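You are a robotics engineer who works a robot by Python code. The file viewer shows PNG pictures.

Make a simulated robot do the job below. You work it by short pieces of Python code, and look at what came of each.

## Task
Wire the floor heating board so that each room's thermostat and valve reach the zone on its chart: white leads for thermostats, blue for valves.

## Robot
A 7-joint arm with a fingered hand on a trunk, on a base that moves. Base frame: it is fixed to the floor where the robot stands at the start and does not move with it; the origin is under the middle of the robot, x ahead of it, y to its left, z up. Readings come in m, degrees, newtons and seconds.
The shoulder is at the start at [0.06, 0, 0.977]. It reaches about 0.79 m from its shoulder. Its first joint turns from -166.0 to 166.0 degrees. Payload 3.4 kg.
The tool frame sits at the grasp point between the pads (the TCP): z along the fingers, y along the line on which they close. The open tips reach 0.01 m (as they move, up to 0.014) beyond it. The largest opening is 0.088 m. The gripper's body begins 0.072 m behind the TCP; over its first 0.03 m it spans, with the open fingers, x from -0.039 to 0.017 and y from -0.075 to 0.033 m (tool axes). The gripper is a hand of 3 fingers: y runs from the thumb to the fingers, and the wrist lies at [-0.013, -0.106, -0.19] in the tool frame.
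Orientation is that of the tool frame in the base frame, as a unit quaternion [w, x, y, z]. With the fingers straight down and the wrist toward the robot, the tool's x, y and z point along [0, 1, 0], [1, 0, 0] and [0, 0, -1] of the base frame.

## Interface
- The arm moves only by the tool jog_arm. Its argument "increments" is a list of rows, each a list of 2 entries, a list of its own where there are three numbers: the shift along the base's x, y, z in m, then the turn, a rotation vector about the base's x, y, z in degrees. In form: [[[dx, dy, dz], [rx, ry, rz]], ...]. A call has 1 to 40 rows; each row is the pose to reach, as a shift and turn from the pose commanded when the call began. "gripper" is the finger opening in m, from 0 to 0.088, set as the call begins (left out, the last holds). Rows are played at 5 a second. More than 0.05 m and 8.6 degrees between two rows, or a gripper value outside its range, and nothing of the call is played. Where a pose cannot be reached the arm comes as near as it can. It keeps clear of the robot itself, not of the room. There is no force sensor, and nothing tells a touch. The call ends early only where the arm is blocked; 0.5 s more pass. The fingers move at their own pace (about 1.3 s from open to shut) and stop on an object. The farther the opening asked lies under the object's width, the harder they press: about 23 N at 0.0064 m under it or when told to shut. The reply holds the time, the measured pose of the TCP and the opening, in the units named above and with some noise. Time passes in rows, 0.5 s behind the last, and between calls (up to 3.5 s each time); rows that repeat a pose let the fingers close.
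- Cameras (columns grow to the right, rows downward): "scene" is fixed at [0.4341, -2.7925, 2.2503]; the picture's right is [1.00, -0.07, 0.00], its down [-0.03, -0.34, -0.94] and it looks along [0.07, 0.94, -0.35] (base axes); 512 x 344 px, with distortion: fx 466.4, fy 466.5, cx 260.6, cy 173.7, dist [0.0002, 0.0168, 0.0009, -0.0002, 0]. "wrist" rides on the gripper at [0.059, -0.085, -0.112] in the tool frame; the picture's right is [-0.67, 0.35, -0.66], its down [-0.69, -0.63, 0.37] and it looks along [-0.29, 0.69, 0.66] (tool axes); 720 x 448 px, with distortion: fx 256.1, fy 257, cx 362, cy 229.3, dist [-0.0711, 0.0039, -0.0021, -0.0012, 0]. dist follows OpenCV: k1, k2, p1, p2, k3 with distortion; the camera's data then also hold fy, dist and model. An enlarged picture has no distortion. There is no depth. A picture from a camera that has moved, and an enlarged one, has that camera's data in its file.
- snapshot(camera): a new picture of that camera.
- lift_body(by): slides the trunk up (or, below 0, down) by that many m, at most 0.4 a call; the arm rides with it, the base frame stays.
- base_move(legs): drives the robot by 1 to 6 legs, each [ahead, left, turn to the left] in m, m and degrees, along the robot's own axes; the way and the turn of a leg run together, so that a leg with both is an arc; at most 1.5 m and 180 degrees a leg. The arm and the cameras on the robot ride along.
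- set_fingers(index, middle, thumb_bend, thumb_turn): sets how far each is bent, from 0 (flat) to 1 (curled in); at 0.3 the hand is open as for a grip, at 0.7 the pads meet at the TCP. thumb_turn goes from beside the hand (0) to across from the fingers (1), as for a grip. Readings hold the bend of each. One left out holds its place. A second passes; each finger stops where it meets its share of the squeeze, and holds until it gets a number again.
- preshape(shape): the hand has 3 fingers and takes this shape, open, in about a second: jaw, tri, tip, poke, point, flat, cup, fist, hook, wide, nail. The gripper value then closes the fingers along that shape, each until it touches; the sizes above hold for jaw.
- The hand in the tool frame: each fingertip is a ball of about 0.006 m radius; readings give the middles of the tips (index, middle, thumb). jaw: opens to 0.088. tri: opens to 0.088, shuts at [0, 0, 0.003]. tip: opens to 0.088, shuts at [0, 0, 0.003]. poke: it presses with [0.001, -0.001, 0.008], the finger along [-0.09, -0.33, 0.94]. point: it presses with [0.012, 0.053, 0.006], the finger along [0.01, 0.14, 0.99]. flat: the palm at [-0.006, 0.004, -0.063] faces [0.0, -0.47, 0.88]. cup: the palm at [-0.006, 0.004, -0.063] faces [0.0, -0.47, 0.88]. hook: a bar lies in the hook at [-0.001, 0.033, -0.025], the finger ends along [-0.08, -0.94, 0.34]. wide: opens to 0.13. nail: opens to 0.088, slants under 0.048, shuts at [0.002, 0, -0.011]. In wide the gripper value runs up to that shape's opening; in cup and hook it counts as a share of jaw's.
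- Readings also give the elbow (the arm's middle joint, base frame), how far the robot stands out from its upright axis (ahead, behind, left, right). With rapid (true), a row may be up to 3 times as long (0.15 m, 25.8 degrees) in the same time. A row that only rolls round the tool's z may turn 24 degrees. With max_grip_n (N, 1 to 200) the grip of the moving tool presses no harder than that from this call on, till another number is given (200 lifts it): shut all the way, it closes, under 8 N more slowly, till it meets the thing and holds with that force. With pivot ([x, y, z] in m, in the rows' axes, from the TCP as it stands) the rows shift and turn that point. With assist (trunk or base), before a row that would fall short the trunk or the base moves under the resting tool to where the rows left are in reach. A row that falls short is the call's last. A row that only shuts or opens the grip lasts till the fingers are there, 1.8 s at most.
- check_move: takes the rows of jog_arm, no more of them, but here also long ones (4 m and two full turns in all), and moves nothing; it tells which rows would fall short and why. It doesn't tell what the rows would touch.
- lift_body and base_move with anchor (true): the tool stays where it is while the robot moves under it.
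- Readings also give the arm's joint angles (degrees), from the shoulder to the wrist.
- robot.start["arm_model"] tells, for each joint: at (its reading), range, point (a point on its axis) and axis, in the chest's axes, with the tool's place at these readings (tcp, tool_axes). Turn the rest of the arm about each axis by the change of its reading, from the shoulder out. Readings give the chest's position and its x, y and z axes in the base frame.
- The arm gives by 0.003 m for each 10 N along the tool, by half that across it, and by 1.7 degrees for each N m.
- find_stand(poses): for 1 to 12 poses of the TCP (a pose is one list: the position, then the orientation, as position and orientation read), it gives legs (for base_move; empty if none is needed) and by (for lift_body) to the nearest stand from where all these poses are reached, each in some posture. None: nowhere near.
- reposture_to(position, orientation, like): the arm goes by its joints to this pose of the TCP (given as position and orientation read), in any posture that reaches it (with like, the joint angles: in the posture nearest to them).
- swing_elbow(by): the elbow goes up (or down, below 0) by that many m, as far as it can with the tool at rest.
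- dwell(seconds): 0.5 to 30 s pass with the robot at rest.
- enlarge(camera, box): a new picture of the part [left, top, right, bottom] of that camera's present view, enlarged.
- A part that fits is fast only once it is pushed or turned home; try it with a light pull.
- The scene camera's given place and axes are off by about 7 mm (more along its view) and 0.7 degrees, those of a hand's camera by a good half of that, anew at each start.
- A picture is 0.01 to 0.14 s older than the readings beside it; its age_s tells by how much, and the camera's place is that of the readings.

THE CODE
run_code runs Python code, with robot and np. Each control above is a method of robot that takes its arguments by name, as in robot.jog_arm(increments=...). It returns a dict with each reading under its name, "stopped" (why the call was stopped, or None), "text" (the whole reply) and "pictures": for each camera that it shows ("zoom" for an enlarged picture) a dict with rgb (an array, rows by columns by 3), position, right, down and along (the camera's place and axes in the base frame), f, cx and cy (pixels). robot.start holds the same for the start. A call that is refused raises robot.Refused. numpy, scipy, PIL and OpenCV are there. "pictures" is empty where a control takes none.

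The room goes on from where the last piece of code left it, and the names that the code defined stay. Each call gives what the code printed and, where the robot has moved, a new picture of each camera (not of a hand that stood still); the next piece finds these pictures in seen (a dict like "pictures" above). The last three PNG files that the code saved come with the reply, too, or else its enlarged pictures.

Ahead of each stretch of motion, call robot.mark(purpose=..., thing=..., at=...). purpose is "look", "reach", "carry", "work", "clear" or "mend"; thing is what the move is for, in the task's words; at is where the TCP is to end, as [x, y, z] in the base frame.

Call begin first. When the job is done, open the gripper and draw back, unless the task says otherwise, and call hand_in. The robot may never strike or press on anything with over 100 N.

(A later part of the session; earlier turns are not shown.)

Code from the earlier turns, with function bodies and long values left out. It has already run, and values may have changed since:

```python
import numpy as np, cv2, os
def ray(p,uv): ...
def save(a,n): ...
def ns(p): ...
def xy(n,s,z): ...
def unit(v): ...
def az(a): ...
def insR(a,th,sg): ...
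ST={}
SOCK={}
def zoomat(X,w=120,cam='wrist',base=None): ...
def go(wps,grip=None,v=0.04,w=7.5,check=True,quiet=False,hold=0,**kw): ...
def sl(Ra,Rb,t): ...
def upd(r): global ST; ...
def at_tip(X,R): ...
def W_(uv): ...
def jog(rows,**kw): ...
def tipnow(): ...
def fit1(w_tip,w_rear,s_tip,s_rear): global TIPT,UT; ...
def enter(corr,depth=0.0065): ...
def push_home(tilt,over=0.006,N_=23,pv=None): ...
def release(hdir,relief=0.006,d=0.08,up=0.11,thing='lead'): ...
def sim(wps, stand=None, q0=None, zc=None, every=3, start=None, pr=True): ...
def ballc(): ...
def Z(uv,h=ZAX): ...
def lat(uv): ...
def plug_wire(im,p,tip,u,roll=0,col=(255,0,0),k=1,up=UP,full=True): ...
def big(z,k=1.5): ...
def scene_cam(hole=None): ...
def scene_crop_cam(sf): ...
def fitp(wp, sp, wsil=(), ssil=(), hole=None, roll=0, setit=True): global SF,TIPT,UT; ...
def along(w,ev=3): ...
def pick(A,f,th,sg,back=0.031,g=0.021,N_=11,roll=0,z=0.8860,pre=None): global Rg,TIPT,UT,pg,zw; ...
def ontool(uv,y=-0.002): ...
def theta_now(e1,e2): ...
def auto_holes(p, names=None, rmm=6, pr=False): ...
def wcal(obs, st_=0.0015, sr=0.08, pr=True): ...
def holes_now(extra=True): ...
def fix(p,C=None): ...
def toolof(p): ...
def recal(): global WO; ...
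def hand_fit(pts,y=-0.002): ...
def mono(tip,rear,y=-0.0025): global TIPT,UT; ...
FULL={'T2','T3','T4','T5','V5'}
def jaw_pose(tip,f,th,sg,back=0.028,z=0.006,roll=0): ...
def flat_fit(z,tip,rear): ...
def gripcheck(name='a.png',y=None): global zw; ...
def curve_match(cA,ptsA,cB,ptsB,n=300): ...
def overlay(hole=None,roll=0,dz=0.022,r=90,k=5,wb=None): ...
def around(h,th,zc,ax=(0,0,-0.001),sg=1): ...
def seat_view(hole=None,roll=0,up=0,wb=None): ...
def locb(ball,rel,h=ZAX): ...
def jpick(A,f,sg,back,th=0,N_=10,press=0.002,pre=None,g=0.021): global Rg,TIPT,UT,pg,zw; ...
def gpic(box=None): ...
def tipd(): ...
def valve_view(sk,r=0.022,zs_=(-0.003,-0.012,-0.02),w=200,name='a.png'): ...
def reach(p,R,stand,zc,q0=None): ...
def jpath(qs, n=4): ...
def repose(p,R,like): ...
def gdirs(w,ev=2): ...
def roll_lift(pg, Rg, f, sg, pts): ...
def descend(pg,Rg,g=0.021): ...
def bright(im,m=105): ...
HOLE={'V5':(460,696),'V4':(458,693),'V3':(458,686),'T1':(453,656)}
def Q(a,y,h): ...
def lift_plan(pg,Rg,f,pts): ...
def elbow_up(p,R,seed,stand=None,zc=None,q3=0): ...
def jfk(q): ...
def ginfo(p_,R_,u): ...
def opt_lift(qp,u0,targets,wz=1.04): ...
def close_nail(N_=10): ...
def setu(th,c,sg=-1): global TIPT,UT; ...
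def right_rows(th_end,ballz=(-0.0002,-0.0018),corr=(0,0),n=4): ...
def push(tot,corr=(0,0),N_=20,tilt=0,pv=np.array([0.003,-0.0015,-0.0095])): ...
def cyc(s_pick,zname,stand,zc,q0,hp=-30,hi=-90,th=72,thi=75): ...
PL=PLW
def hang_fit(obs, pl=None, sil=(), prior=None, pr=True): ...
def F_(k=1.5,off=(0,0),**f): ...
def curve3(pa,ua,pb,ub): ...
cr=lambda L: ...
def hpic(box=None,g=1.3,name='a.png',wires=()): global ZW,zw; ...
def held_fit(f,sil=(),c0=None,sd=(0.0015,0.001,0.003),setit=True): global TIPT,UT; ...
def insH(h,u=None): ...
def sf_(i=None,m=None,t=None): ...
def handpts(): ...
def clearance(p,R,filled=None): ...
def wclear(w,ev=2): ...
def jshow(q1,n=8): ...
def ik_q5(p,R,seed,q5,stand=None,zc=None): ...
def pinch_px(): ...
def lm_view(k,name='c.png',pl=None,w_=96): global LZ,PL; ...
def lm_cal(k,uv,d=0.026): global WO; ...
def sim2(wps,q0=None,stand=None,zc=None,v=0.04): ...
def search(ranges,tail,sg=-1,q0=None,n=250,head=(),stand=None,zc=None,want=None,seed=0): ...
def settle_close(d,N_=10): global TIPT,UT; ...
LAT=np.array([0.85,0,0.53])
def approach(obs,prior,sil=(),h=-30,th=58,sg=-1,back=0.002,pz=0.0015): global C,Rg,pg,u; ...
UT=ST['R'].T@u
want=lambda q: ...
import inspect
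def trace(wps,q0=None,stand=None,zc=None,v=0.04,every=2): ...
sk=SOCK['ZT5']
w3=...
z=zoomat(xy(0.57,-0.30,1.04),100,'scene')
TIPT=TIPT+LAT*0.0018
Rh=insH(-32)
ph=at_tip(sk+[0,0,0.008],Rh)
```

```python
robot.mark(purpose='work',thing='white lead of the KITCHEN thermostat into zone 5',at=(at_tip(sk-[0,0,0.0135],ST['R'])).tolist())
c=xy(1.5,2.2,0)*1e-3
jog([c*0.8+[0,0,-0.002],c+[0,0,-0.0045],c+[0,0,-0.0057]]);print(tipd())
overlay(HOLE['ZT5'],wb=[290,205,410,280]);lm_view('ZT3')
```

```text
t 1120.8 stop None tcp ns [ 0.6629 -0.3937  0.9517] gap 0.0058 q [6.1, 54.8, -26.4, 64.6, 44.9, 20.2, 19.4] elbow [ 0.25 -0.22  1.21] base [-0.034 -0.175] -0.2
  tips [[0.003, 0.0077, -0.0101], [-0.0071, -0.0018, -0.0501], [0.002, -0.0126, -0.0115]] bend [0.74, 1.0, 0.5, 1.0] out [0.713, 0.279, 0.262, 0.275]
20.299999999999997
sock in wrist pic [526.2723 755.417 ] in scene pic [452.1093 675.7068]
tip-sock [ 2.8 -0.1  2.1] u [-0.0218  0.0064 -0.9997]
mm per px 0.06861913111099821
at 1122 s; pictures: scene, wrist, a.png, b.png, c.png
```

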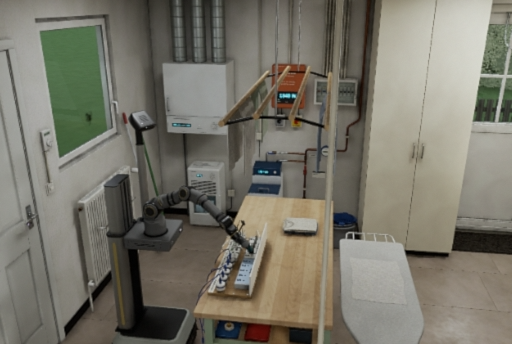

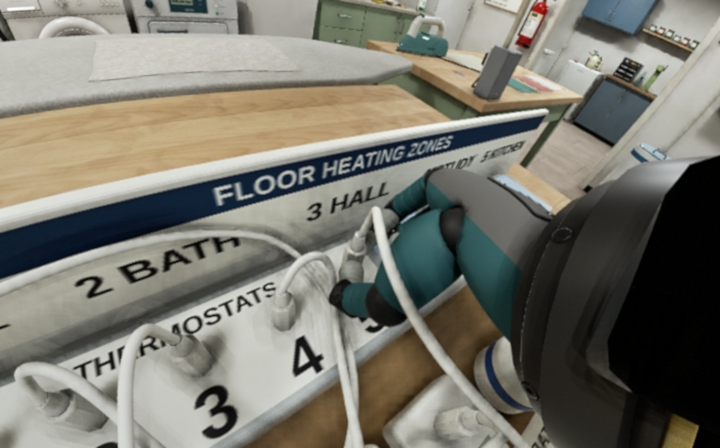

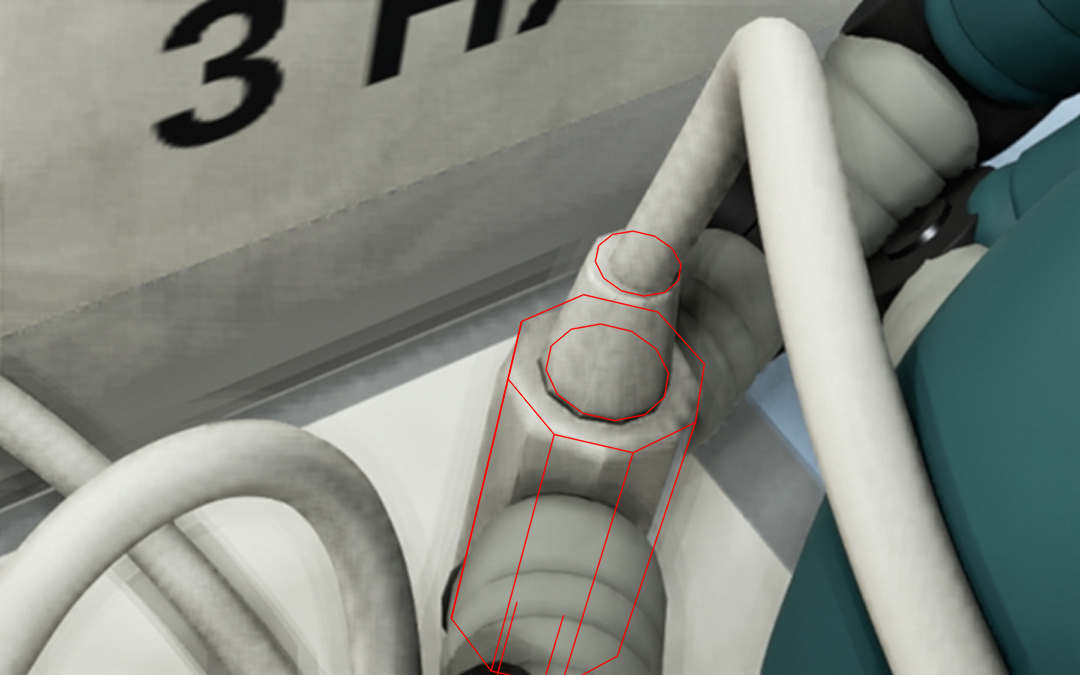

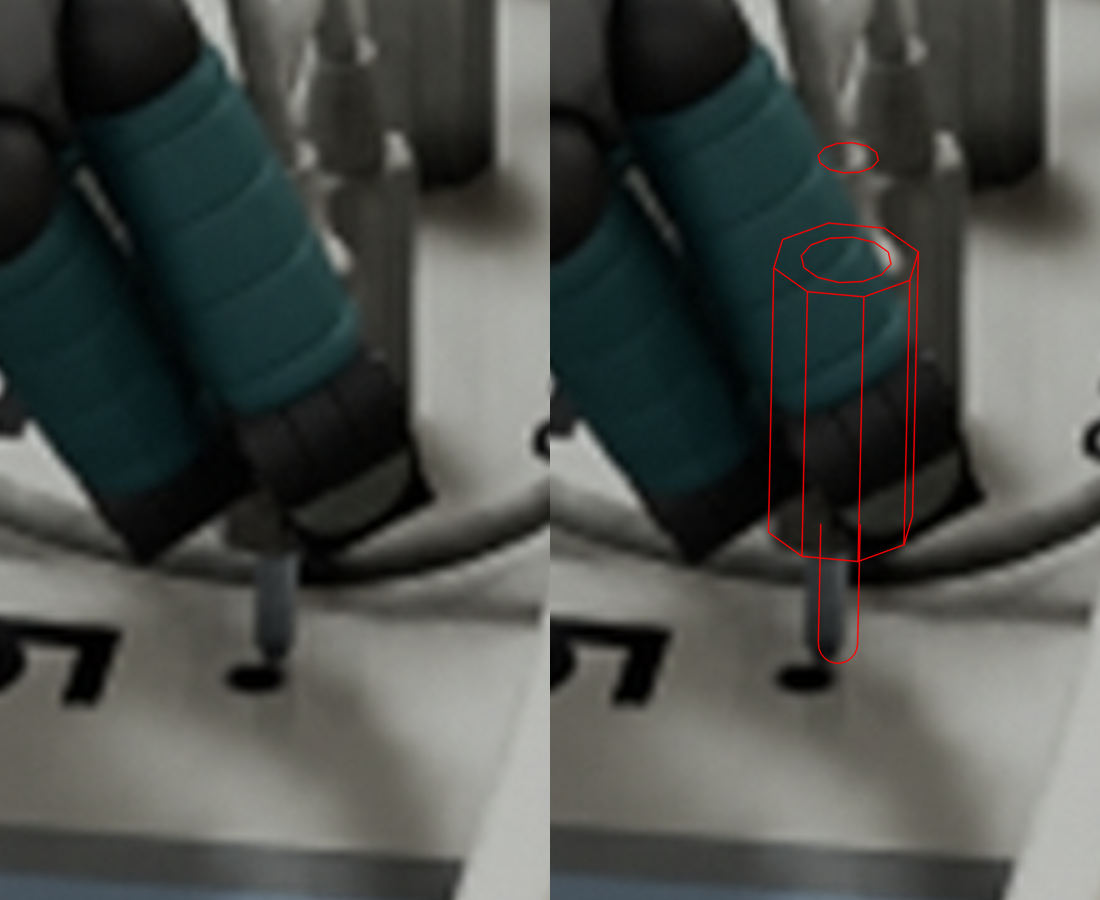

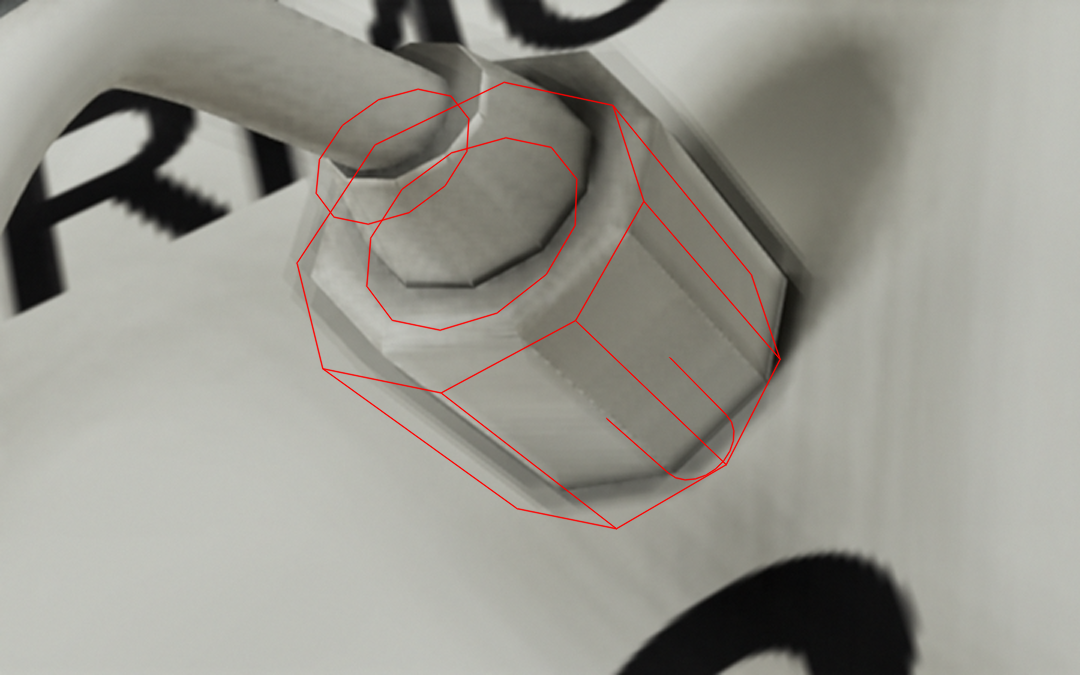

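```python
WO=np.zeros(3)
overlay(HOLE['ZT5'],wb=[290,205,410,280]);lm_view('ZT3');LZ3=LZ;lm_view('ZT4','a.png');LZ4=LZ
```

```text
sock in wrist pic [524.6938 747.8115] in scene pic [452.1093 675.7068]
tip-sock [ 2.4 -0.   1.7] u [-0.022   0.0064 -0.9997]
mm per px 0.0673611948262127
mm per px 0.05975877870596378
at 1128 s; pictures: b.png, c.png, a.png
```

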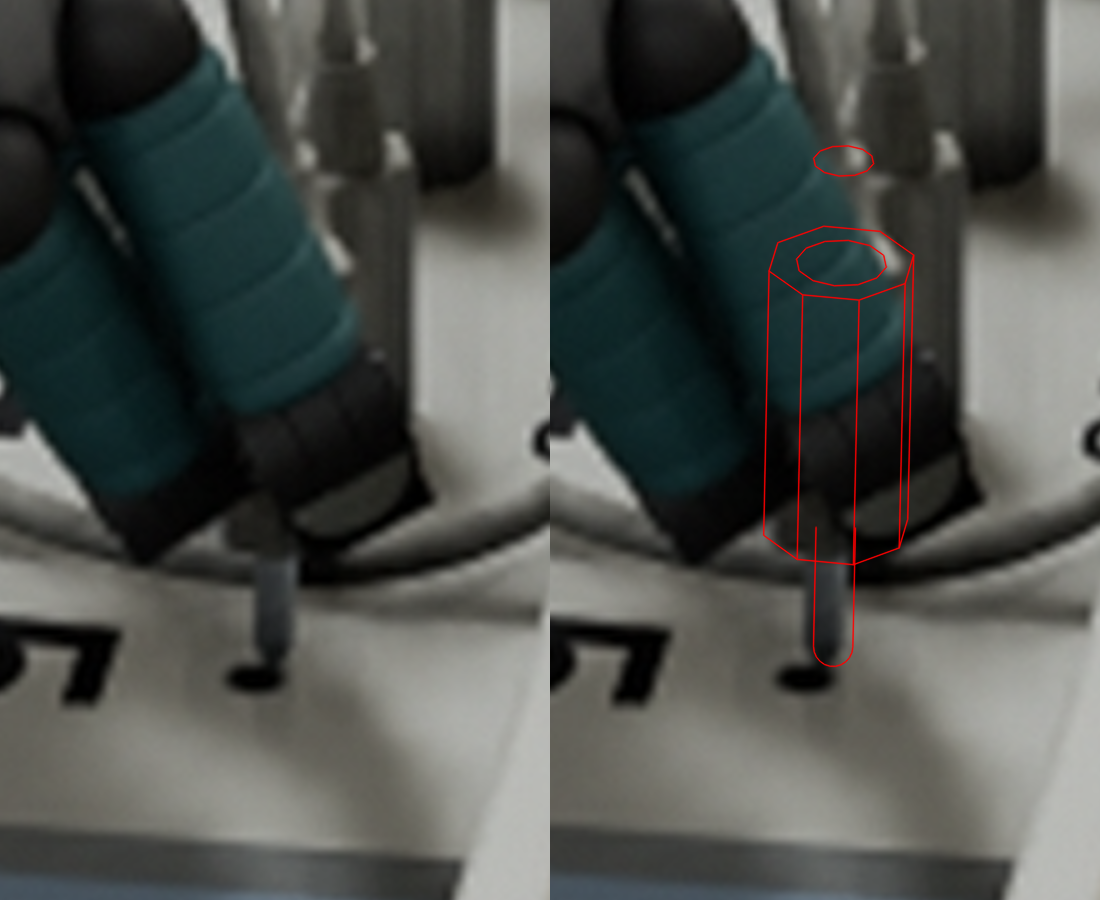

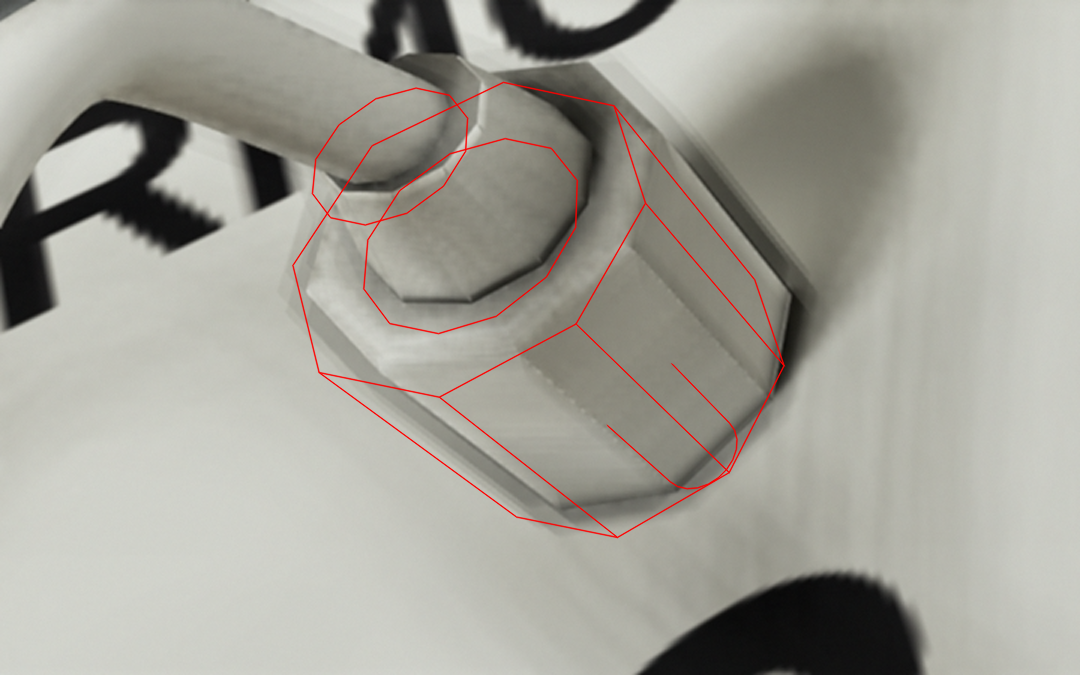

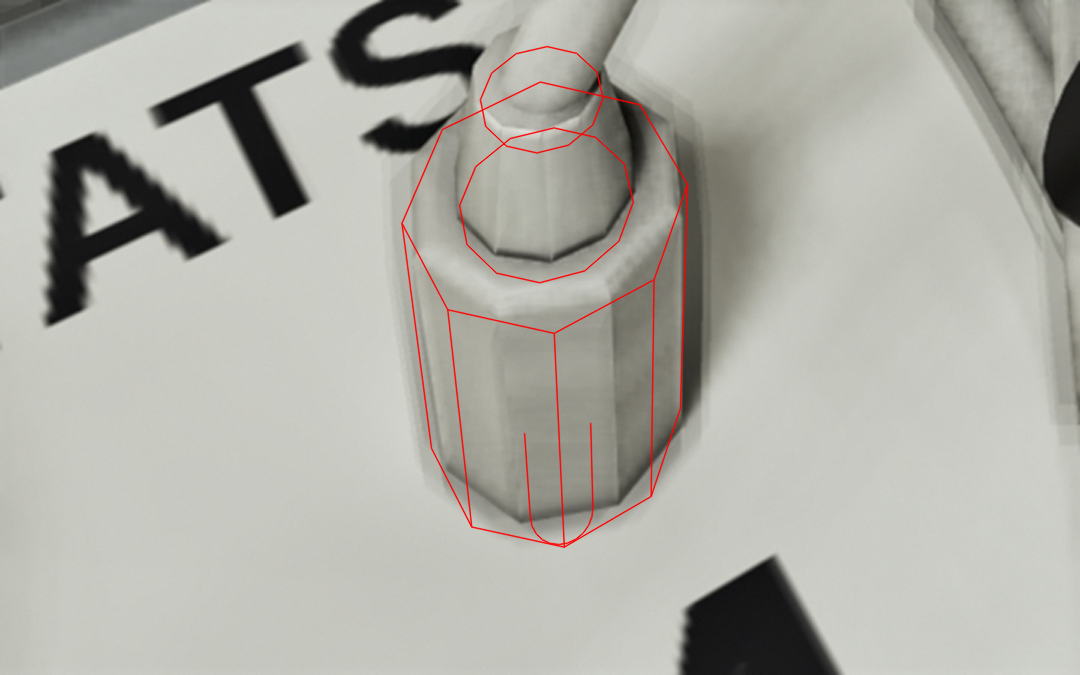

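```python
def lm_multi(L,sp=0.002):
    global WO
    A=np.eye(3)/sp**2;b=np.zeros(3)
    for Z,k,uv,d in L:
        o,v=ray(Z,W_(uv));P=np.eye(3)-np.outer(v,v);e=SOCK[k]+[0,0,d]-o;A+=P/0.0003**2;b+=P@e/0.0003**2;print(k,(ns(P@e)*1e3).round(2))
    x=np.linalg.solve(A,b);WO=WO+x;print('WO +=',(ns(x)*1e3).round(2))
lm_multi([(LZ3,'ZT3',(481,202),0.026),(LZ4,'ZT4',(546,182),0.026)])
T,u=fitp(dict(rel=(638,263),rear=(607,371)),dict(ball=(473,644),front=(477,519)),hole=HOLE['ZT5'])
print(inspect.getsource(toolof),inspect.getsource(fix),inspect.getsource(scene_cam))
```

```text
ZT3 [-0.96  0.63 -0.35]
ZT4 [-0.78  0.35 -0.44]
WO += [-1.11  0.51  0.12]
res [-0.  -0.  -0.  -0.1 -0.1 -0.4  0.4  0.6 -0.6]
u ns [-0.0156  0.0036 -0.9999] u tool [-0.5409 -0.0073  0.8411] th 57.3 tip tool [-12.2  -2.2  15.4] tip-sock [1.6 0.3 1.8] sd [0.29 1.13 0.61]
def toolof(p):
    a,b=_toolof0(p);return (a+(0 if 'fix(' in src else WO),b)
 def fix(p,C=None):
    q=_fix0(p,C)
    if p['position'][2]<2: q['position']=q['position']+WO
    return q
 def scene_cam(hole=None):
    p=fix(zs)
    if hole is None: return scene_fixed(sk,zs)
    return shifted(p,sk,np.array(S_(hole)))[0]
at 1128 s; pictures: a.png, b.png
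```

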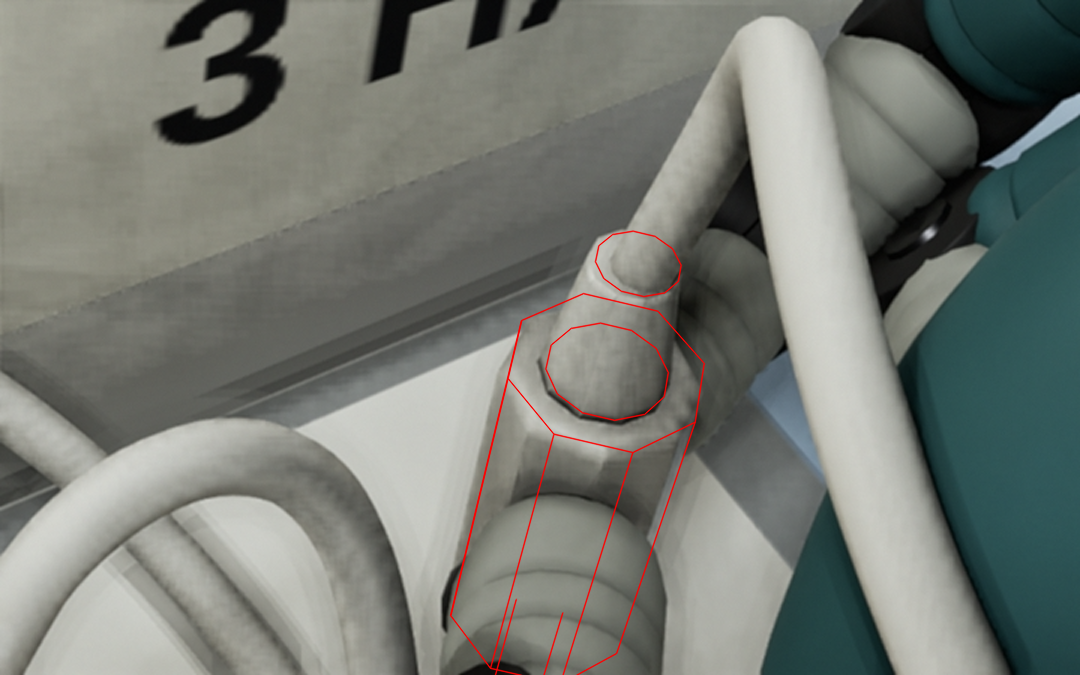

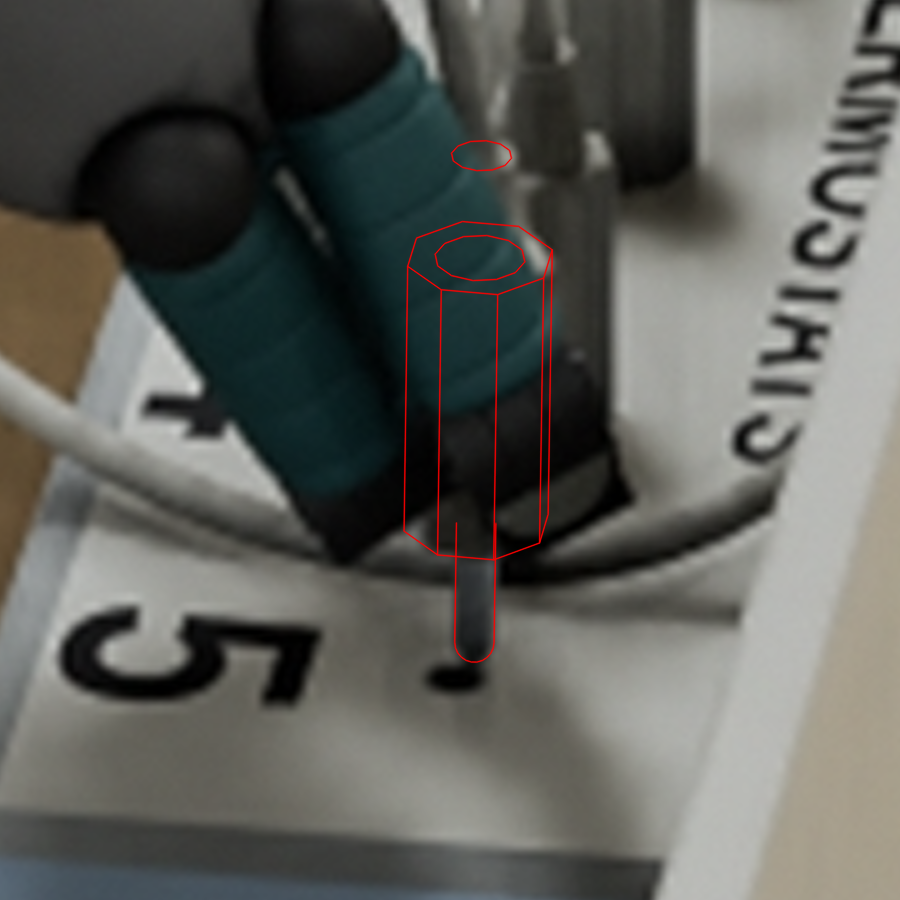

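```python
c=xy(-1.55,-0.3,0)*1e-3
p0=ST['p'].copy()
jog([c+[0,0,-0.0003],c+[0,0,-0.0012],c+[0,0,-0.0032],c+[0,0,-0.0055],c+[0,0,-0.007]])
print((ns(ST['p']-p0)*1e3).round(1),tipd())
overlay(HOLE['ZT5'],wb=[290,205,410,280])
```

```text
t 1132.5 stop None tcp ns [ 0.6582 -0.3927  0.9459] gap 0.0059 q [6.5, 54.7, -25.5, 65.4, 45.3, 19.1, 18.5] elbow [ 0.26 -0.21  1.21] base [-0.034 -0.175] -0.2
  tips [[0.003, 0.0077, -0.0101], [-0.0071, -0.0018, -0.0501], [0.002, -0.0126, -0.0115]] bend [0.74, 1.0, 0.5, 1.0] out [0.712, 0.279, 0.262, 0.274]
[-3.2  0.3 -5.5] 20.299999999999997
sock in wrist pic [513.3791 660.0203] in scene pic [452.1093 675.7068]
tip-sock [-1.6  0.7 -3.7] u [-0.0165  0.0065 -0.9998]
at 1133 s; pictures: scene, wrist, a.png, b.png
```

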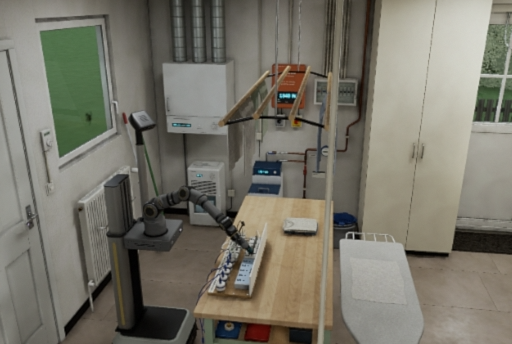

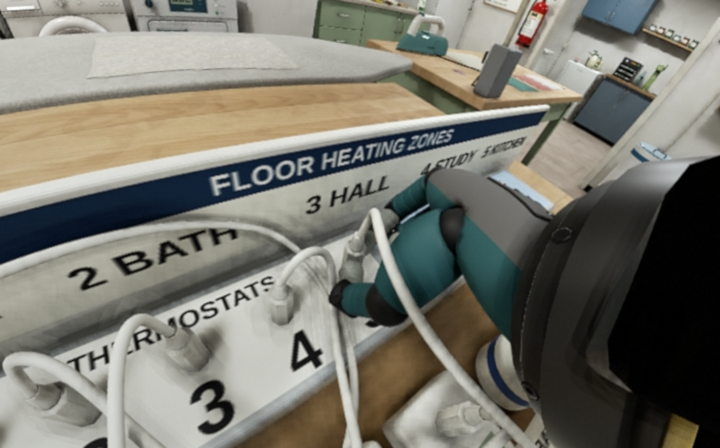

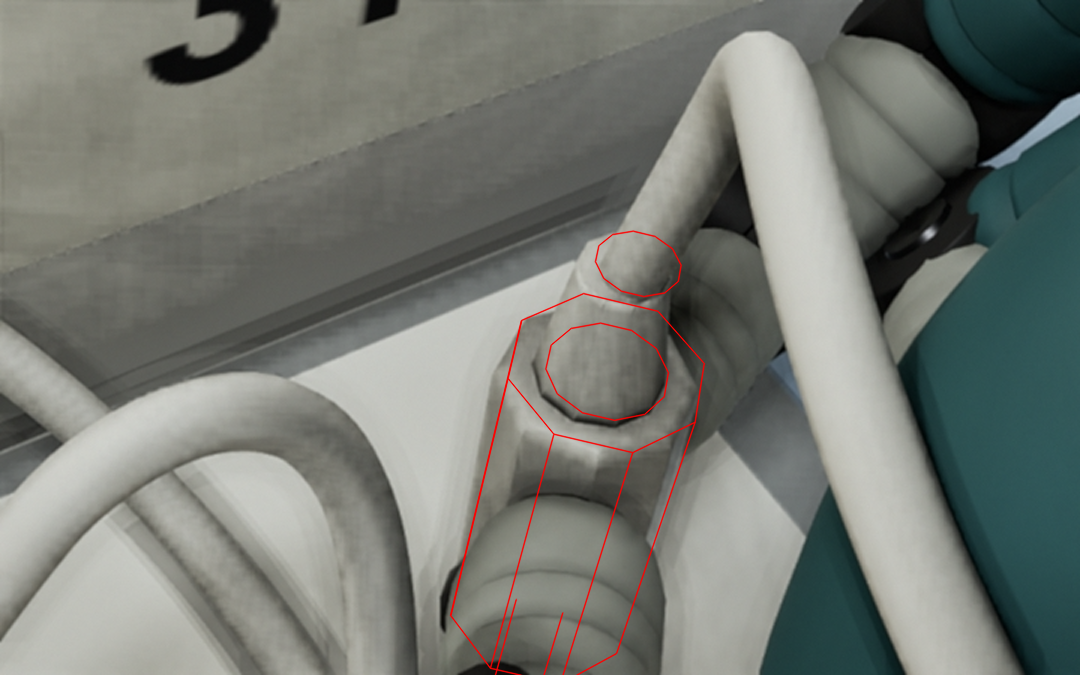

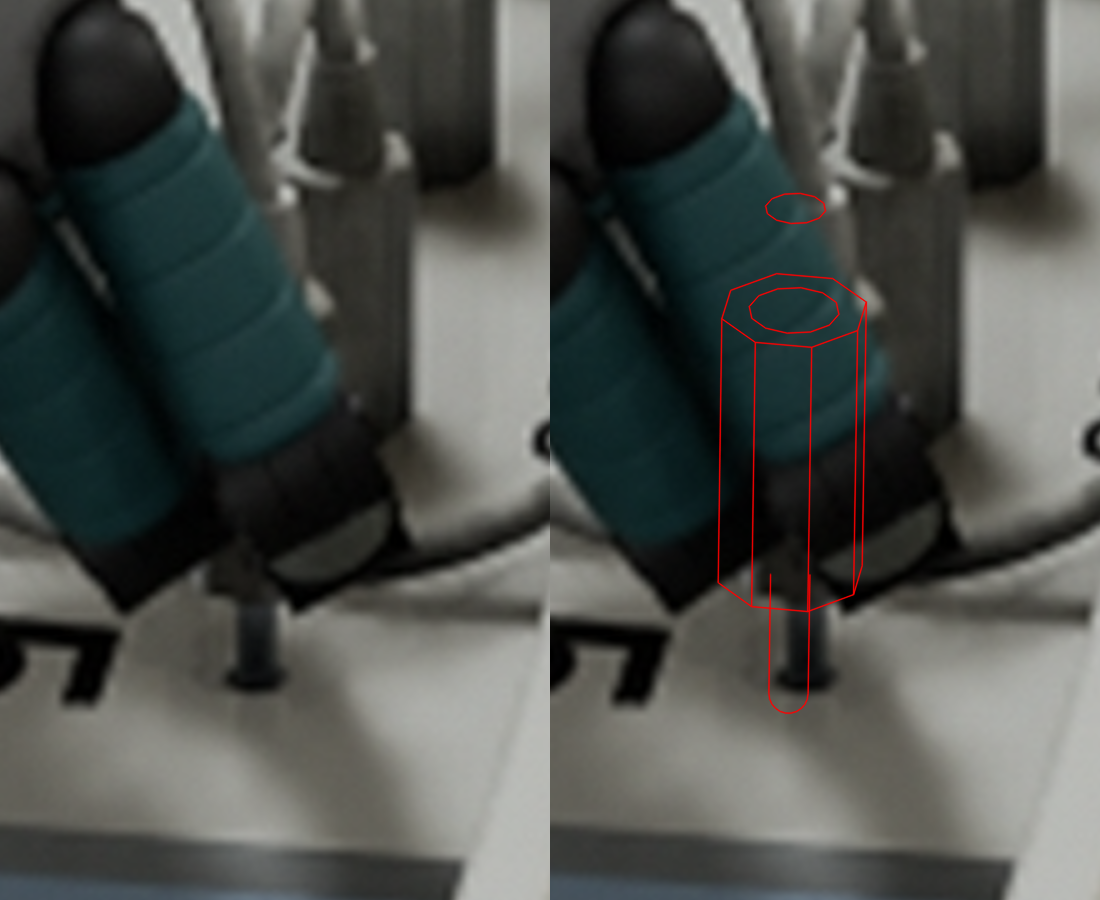

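```python
push(0.007,(0,0),14);print(tipd())
overlay(HOLE['ZT5'],wb=[290,205,410,280])
```

```text
t 1133.7 stop None tcp ns [ 0.6582 -0.392   0.9419] gap 0.0053 q [7.0, 54.9, -24.6, 66.0, 45.6, 18.2, 17.6] elbow [ 0.25 -0.22  1.2 ] base [-0.034 -0.175] -0.2
  tips [[0.0051, 0.0076, -0.0096], [-0.0066, -0.0017, -0.0491], [0.0011, -0.0118, -0.0122]] bend [0.75, 1.0, 0.5, 1.0] out [0.714, 0.279, 0.262, 0.275]
moved [-0.1  0.8 -4. ]
19.400000000000002
sock in wrist pic [530.922 625.082] in scene pic [452.1093 675.7068]
tip-sock [-1.6  1.5 -7.9] u [-0.0118  0.0063 -0.9999]
at 1134 s; pictures: scene, wrist, a.png, b.png
```

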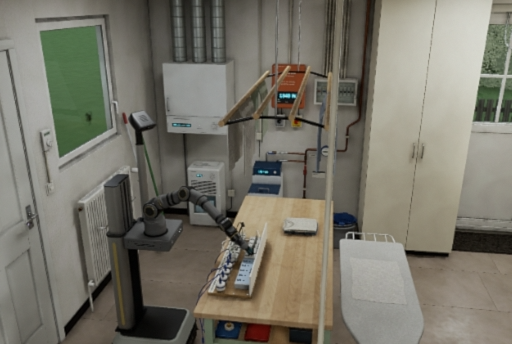

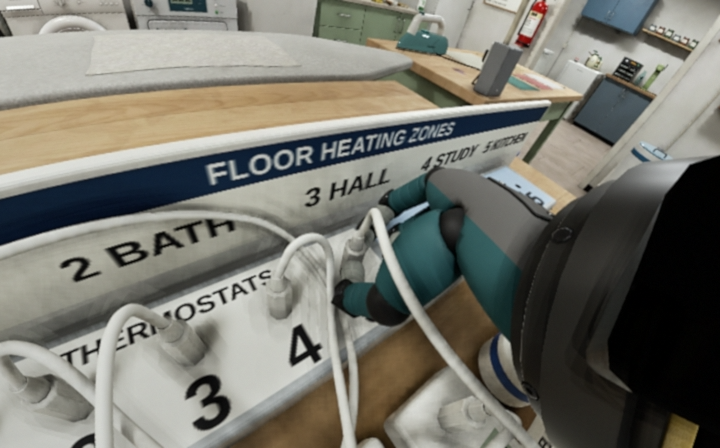

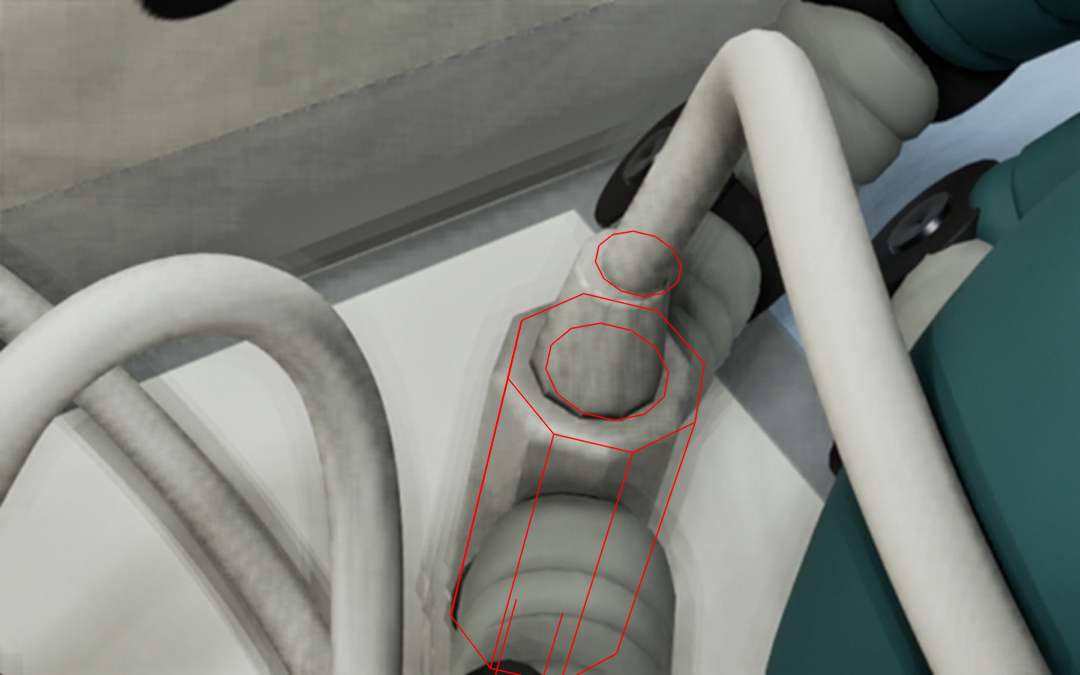

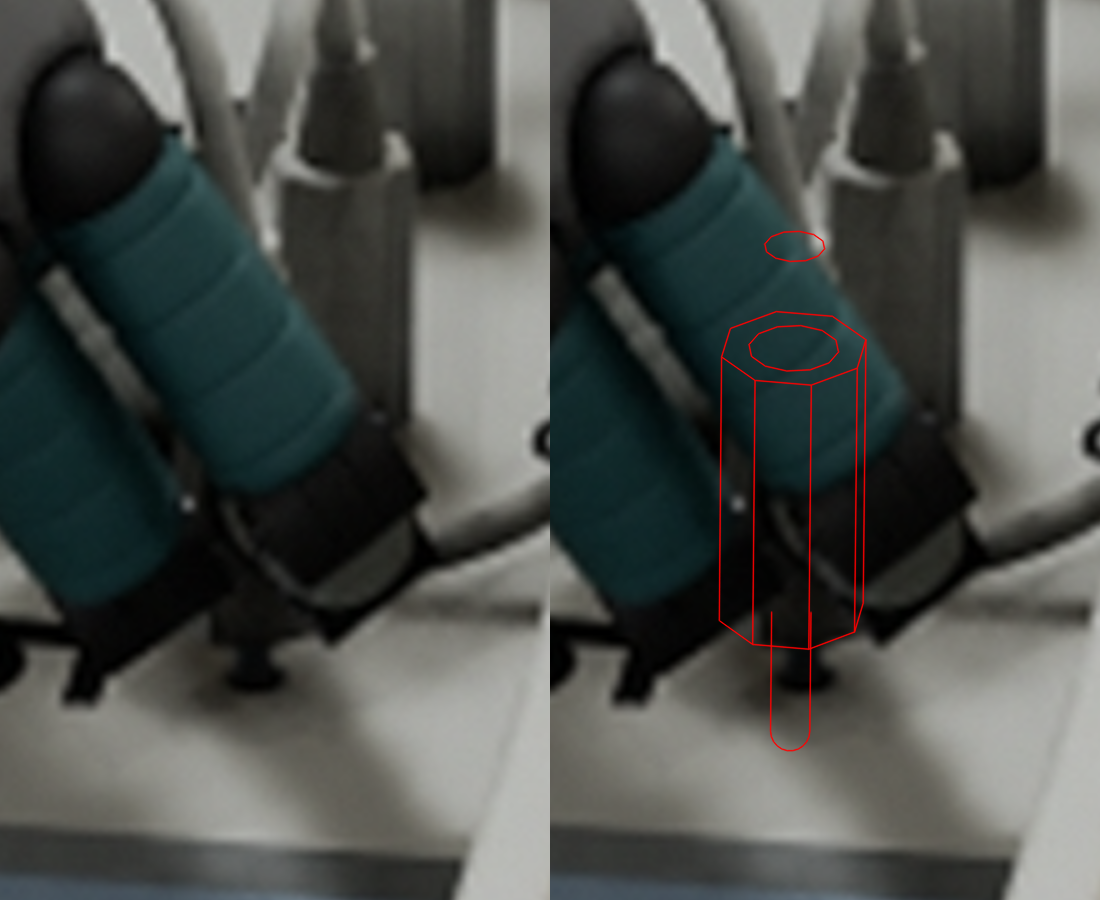

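```python
robot.mark(purpose='mend',thing='white lead of the KITCHEN thermostat',at=ST['p'].tolist())
lat=ST['R']@LAT;lat[2]=0;lat=unit(lat)
upd(robot.jog_arm(increments=[[[0,0,0.004],[0,0,0]]]))
jog([[0,0,0.0005],lat*0.0012+[0,0,0.001],lat*0.0025+[0,0,0.0015]],gripper=0.019)
TIPT=TIPT-LAT*0.0025
overlay(HOLE['ZT5'],wb=[290,205,410,280])
```

```text
t 1136.2 stop None tcp ns [ 0.6597 -0.393   0.9435] gap 0.0206 q [6.5, 55.2, -25.4, 65.1, 45.2, 19.0, 18.7] elbow [ 0.25 -0.22  1.2 ] base [-0.034 -0.175] -0.2
  tips [[0.0021, 0.0155, -0.0115], [-0.0078, -0.003, -0.0398], [0.0019, -0.017, -0.0117]] bend [0.71, 0.93, 0.5, 1.0] out [0.715, 0.279, 0.262, 0.273]
sock in wrist pic [526.7528 659.4675] in scene pic [452.1093 675.7068]
tip-sock [-2.3 -0.9 -6.1] u [-0.0153  0.0059 -0.9999]
at 1136 s; pictures: scene, wrist, a.png, b.png
```

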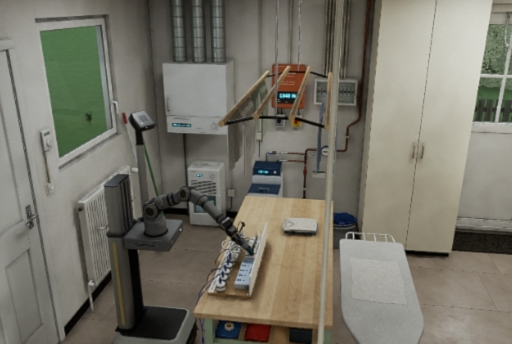

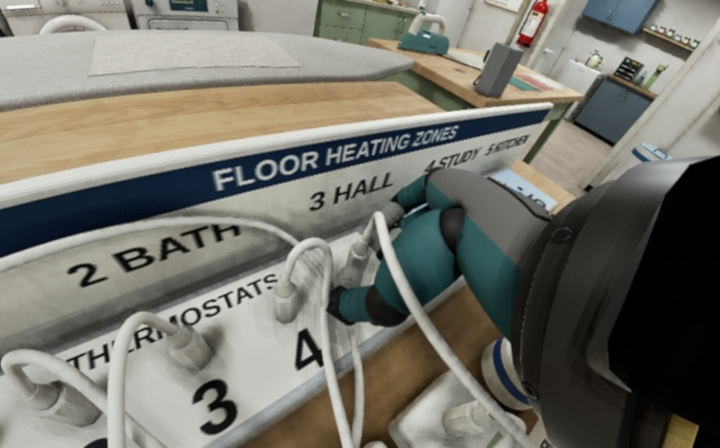

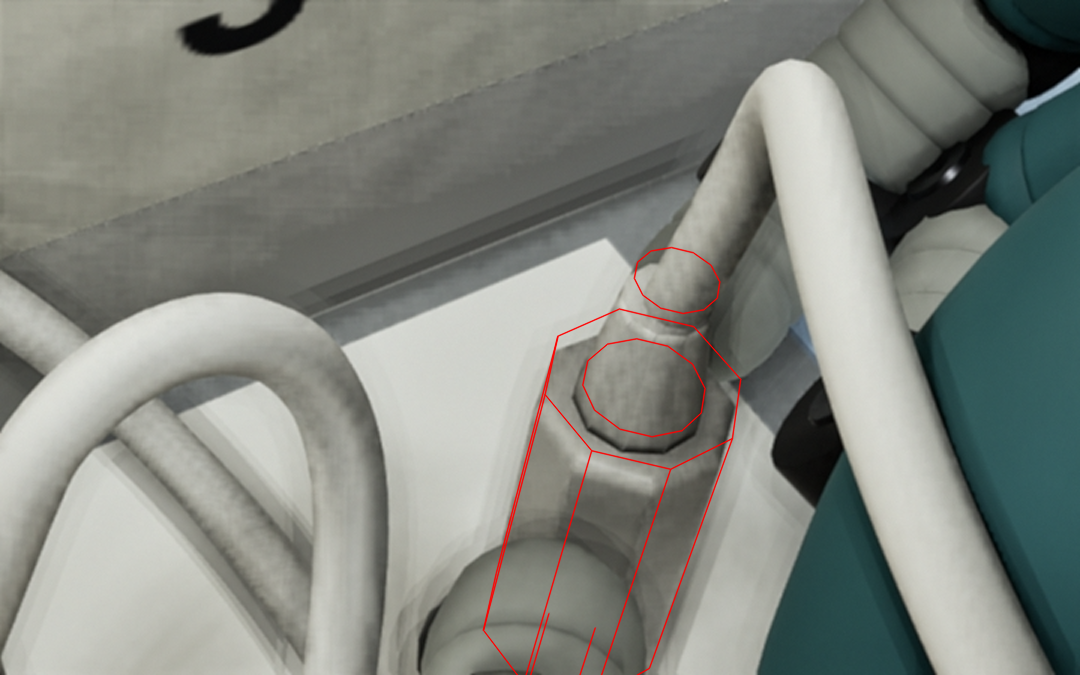

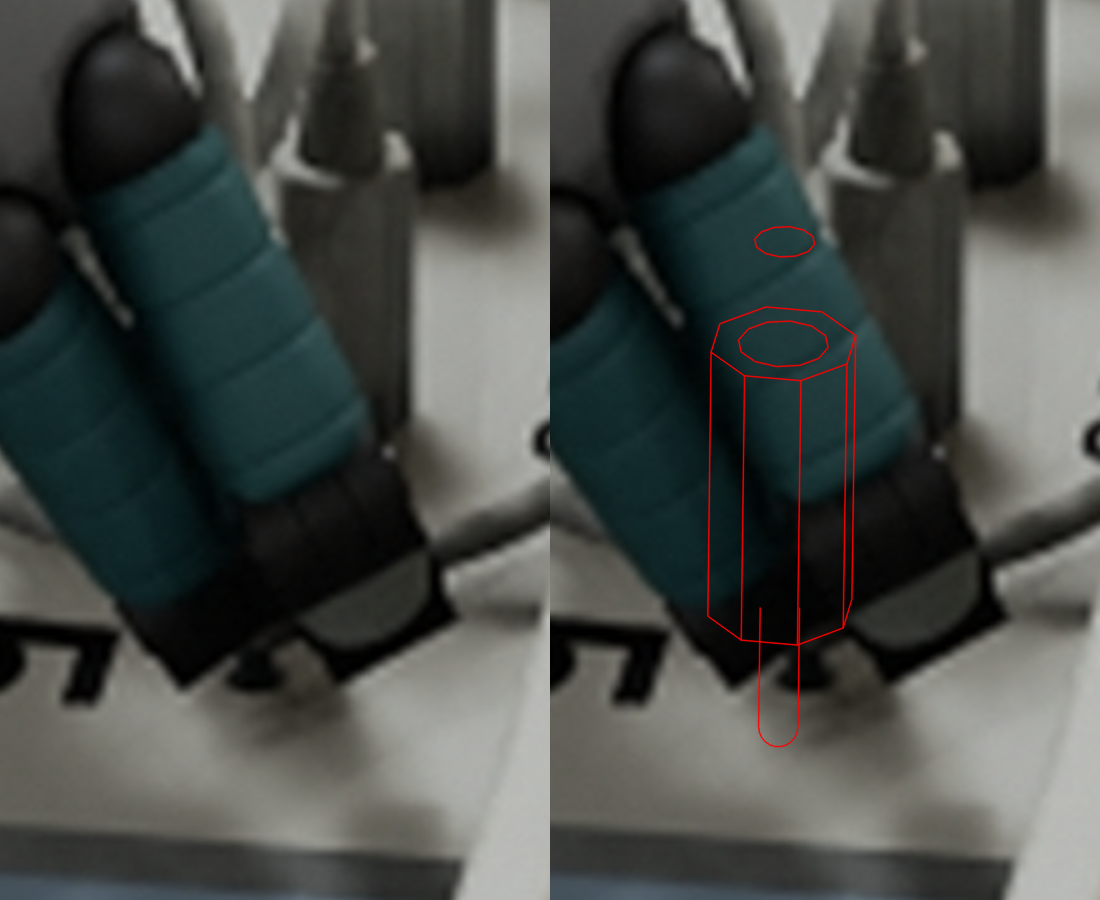

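```python
robot.mark(purpose='work',thing='white lead of the KITCHEN thermostat into zone 5',at=(ST['p']-[0,0,0.0065]).tolist())
upd(robot.jog_arm(increments=[[(-lat*0.0003).tolist(),[0,0,0]]],gripper=0.0,max_grip_n=12));print(tipd())
push(0.012,(0,0),22);print(tipd())
seat_view(HOLE['ZT5'],wb=[290,205,410,280])
```

```text
20.499999999999996
t 1139.2 stop None tcp ns [ 0.6596 -0.3913  0.9349] gap 0.0063 q [7.1, 55.8, -24.1, 65.3, 45.6, 17.5, 17.7] elbow [ 0.26 -0.22  1.2 ] base [-0.034 -0.175] -0.2
  tips [[0.0034, 0.0079, -0.0087], [-0.007, -0.002, -0.0494], [0.0037, -0.0117, -0.0124]] bend [0.74, 1.0, 0.5, 1.0] out [0.713, 0.279, 0.262, 0.274]
moved [-0.4  2.1 -9.1]
19.599999999999998
sock in wrist pic [565.4018 582.8263] in scene pic [452.1093 675.7068]
at 1139 s; pictures: scene, wrist, a.png, b.png
```

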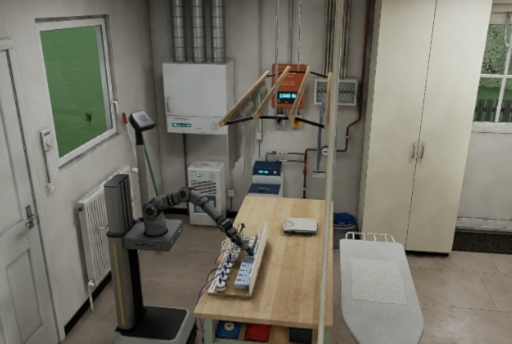

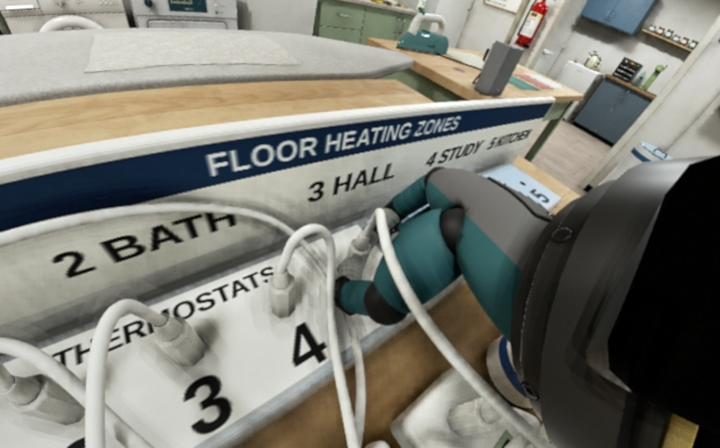

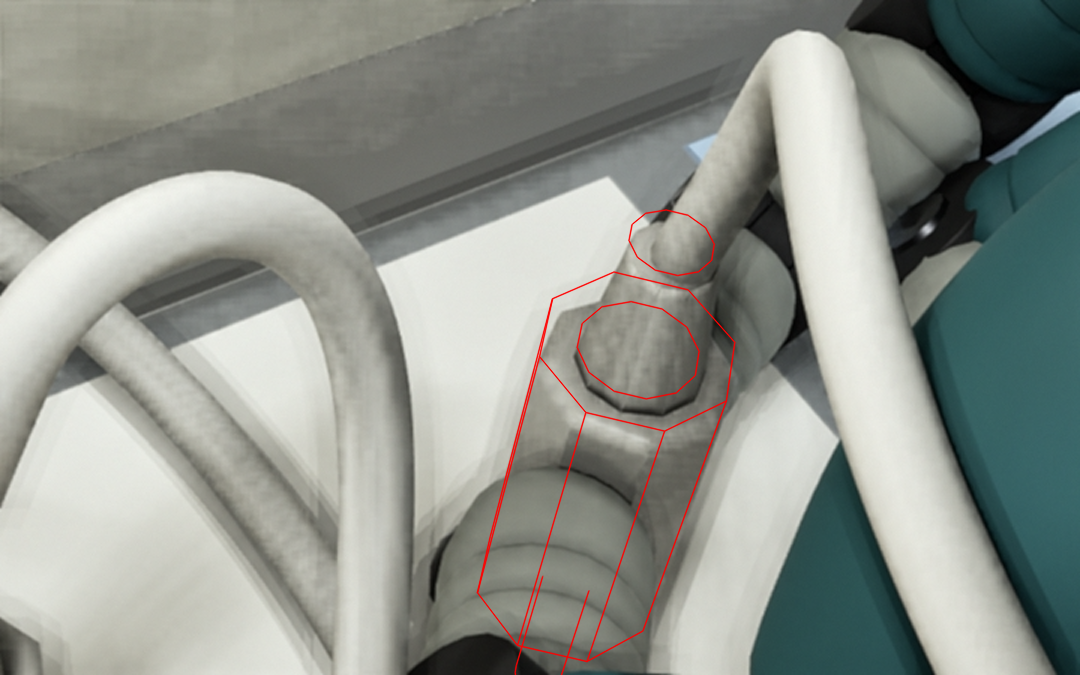

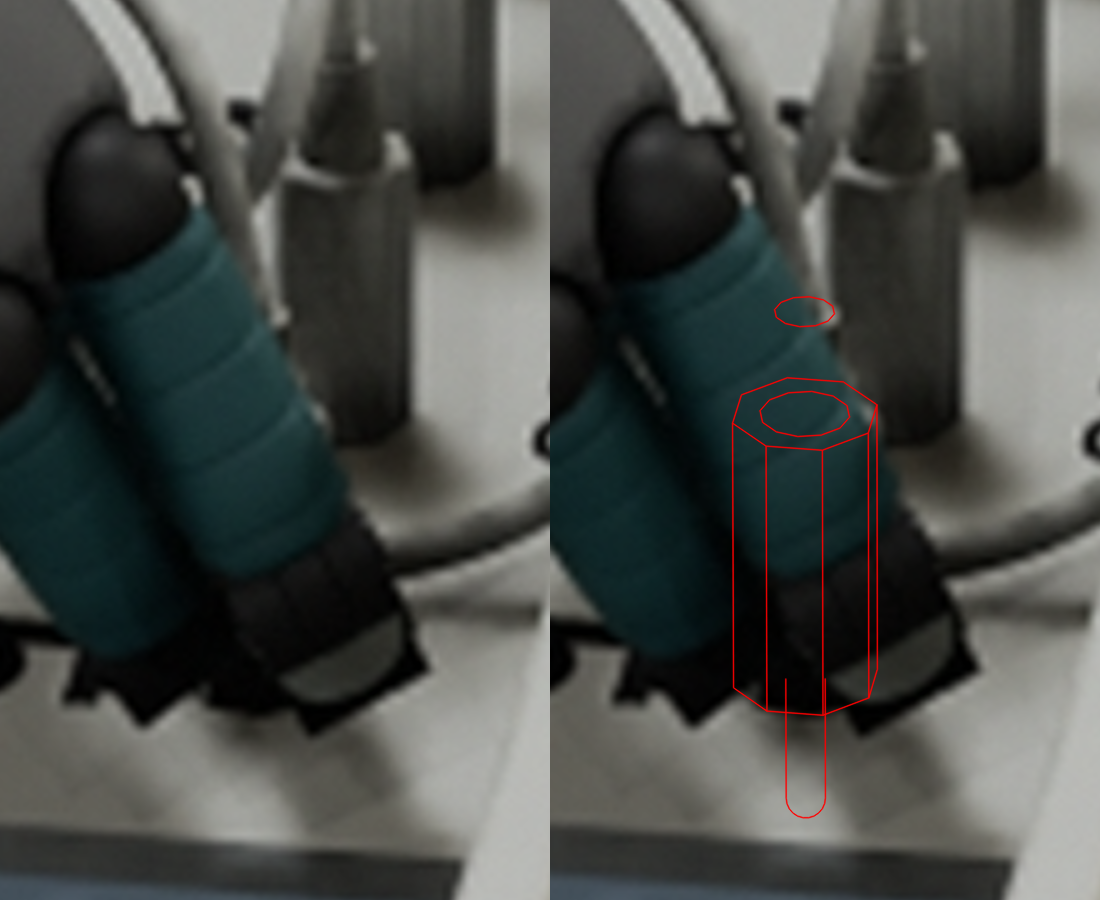

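```python
FULL.add('ZT5') if isinstance(FULL,set) else FULL.append('ZT5')
R_=ST['R'].copy();p0=ST['p'].copy()
pe=xy(0.575,-0.475,1.085)
robot.mark(purpose='clear',thing='white lead of the KITCHEN thermostat',at=pe.tolist())
upd(robot.jog_arm(increments=[[[0,0,0.0035],[0,0,0]],[[0,0,0.005],[0,0,0]]],gripper=0.021))
w=[(ST['p']+az(-35)*0.018+[0,0,0.02],R_),(p0+az(-55)*0.05+[0,0,0.075],R_),(pe,insR(-30,64,-1))]
for p_,R2 in w: print(clearance(p_,R2))
go(w,v=0.035)
WO=np.zeros(3)
z=zoomat(xy(0.57,-0.42,0.98),100,'scene');save(big(z),'a.png')
```

```text
{'ring': ('T5', 42), 'drum': ('T5', 104), 'cam': ('T4', 105), 'body': ('T5', 30), 'fing': ('floor', 30), 'brk': ('T5', 102)}
{'ring': ('V1', 87), 'drum': ('V1', 148), 'cam': ('T4', 160), 'body': ('V1', 71), 'fing': ('chart', 63), 'brk': ('V1', 149)}
{'ring': ('V1', 176), 'drum': ('V1', 237), 'cam': ('V1', 230), 'body': ('V2', 155), 'fing': ('V1', 119), 'brk': ('V1', 224)}
t 1142.3 stop None tcp ns [ 0.5739 -0.4762  1.0867] gap 0.0214 q [9.3, 38.3, -36.8, 67.3, 37.8, 38.5, 17.0] elbow [ 0.21 -0.23  1.27] base [-0.034 -0.175] -0.2
  tips [[0.002, 0.0167, -0.01], [-0.0067, -0.0036, -0.0402], [0.0017, -0.0167, -0.0118]] bend [0.71, 0.93, 0.5, 1.0] out [0.63, 0.279, 0.262, 0.353]
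  err mm [-1.1 -1.2  1.7] deg [-0.1  -0.51  0.01] rows 8
at 1142 s; pictures: scene, wrist, a.png
```

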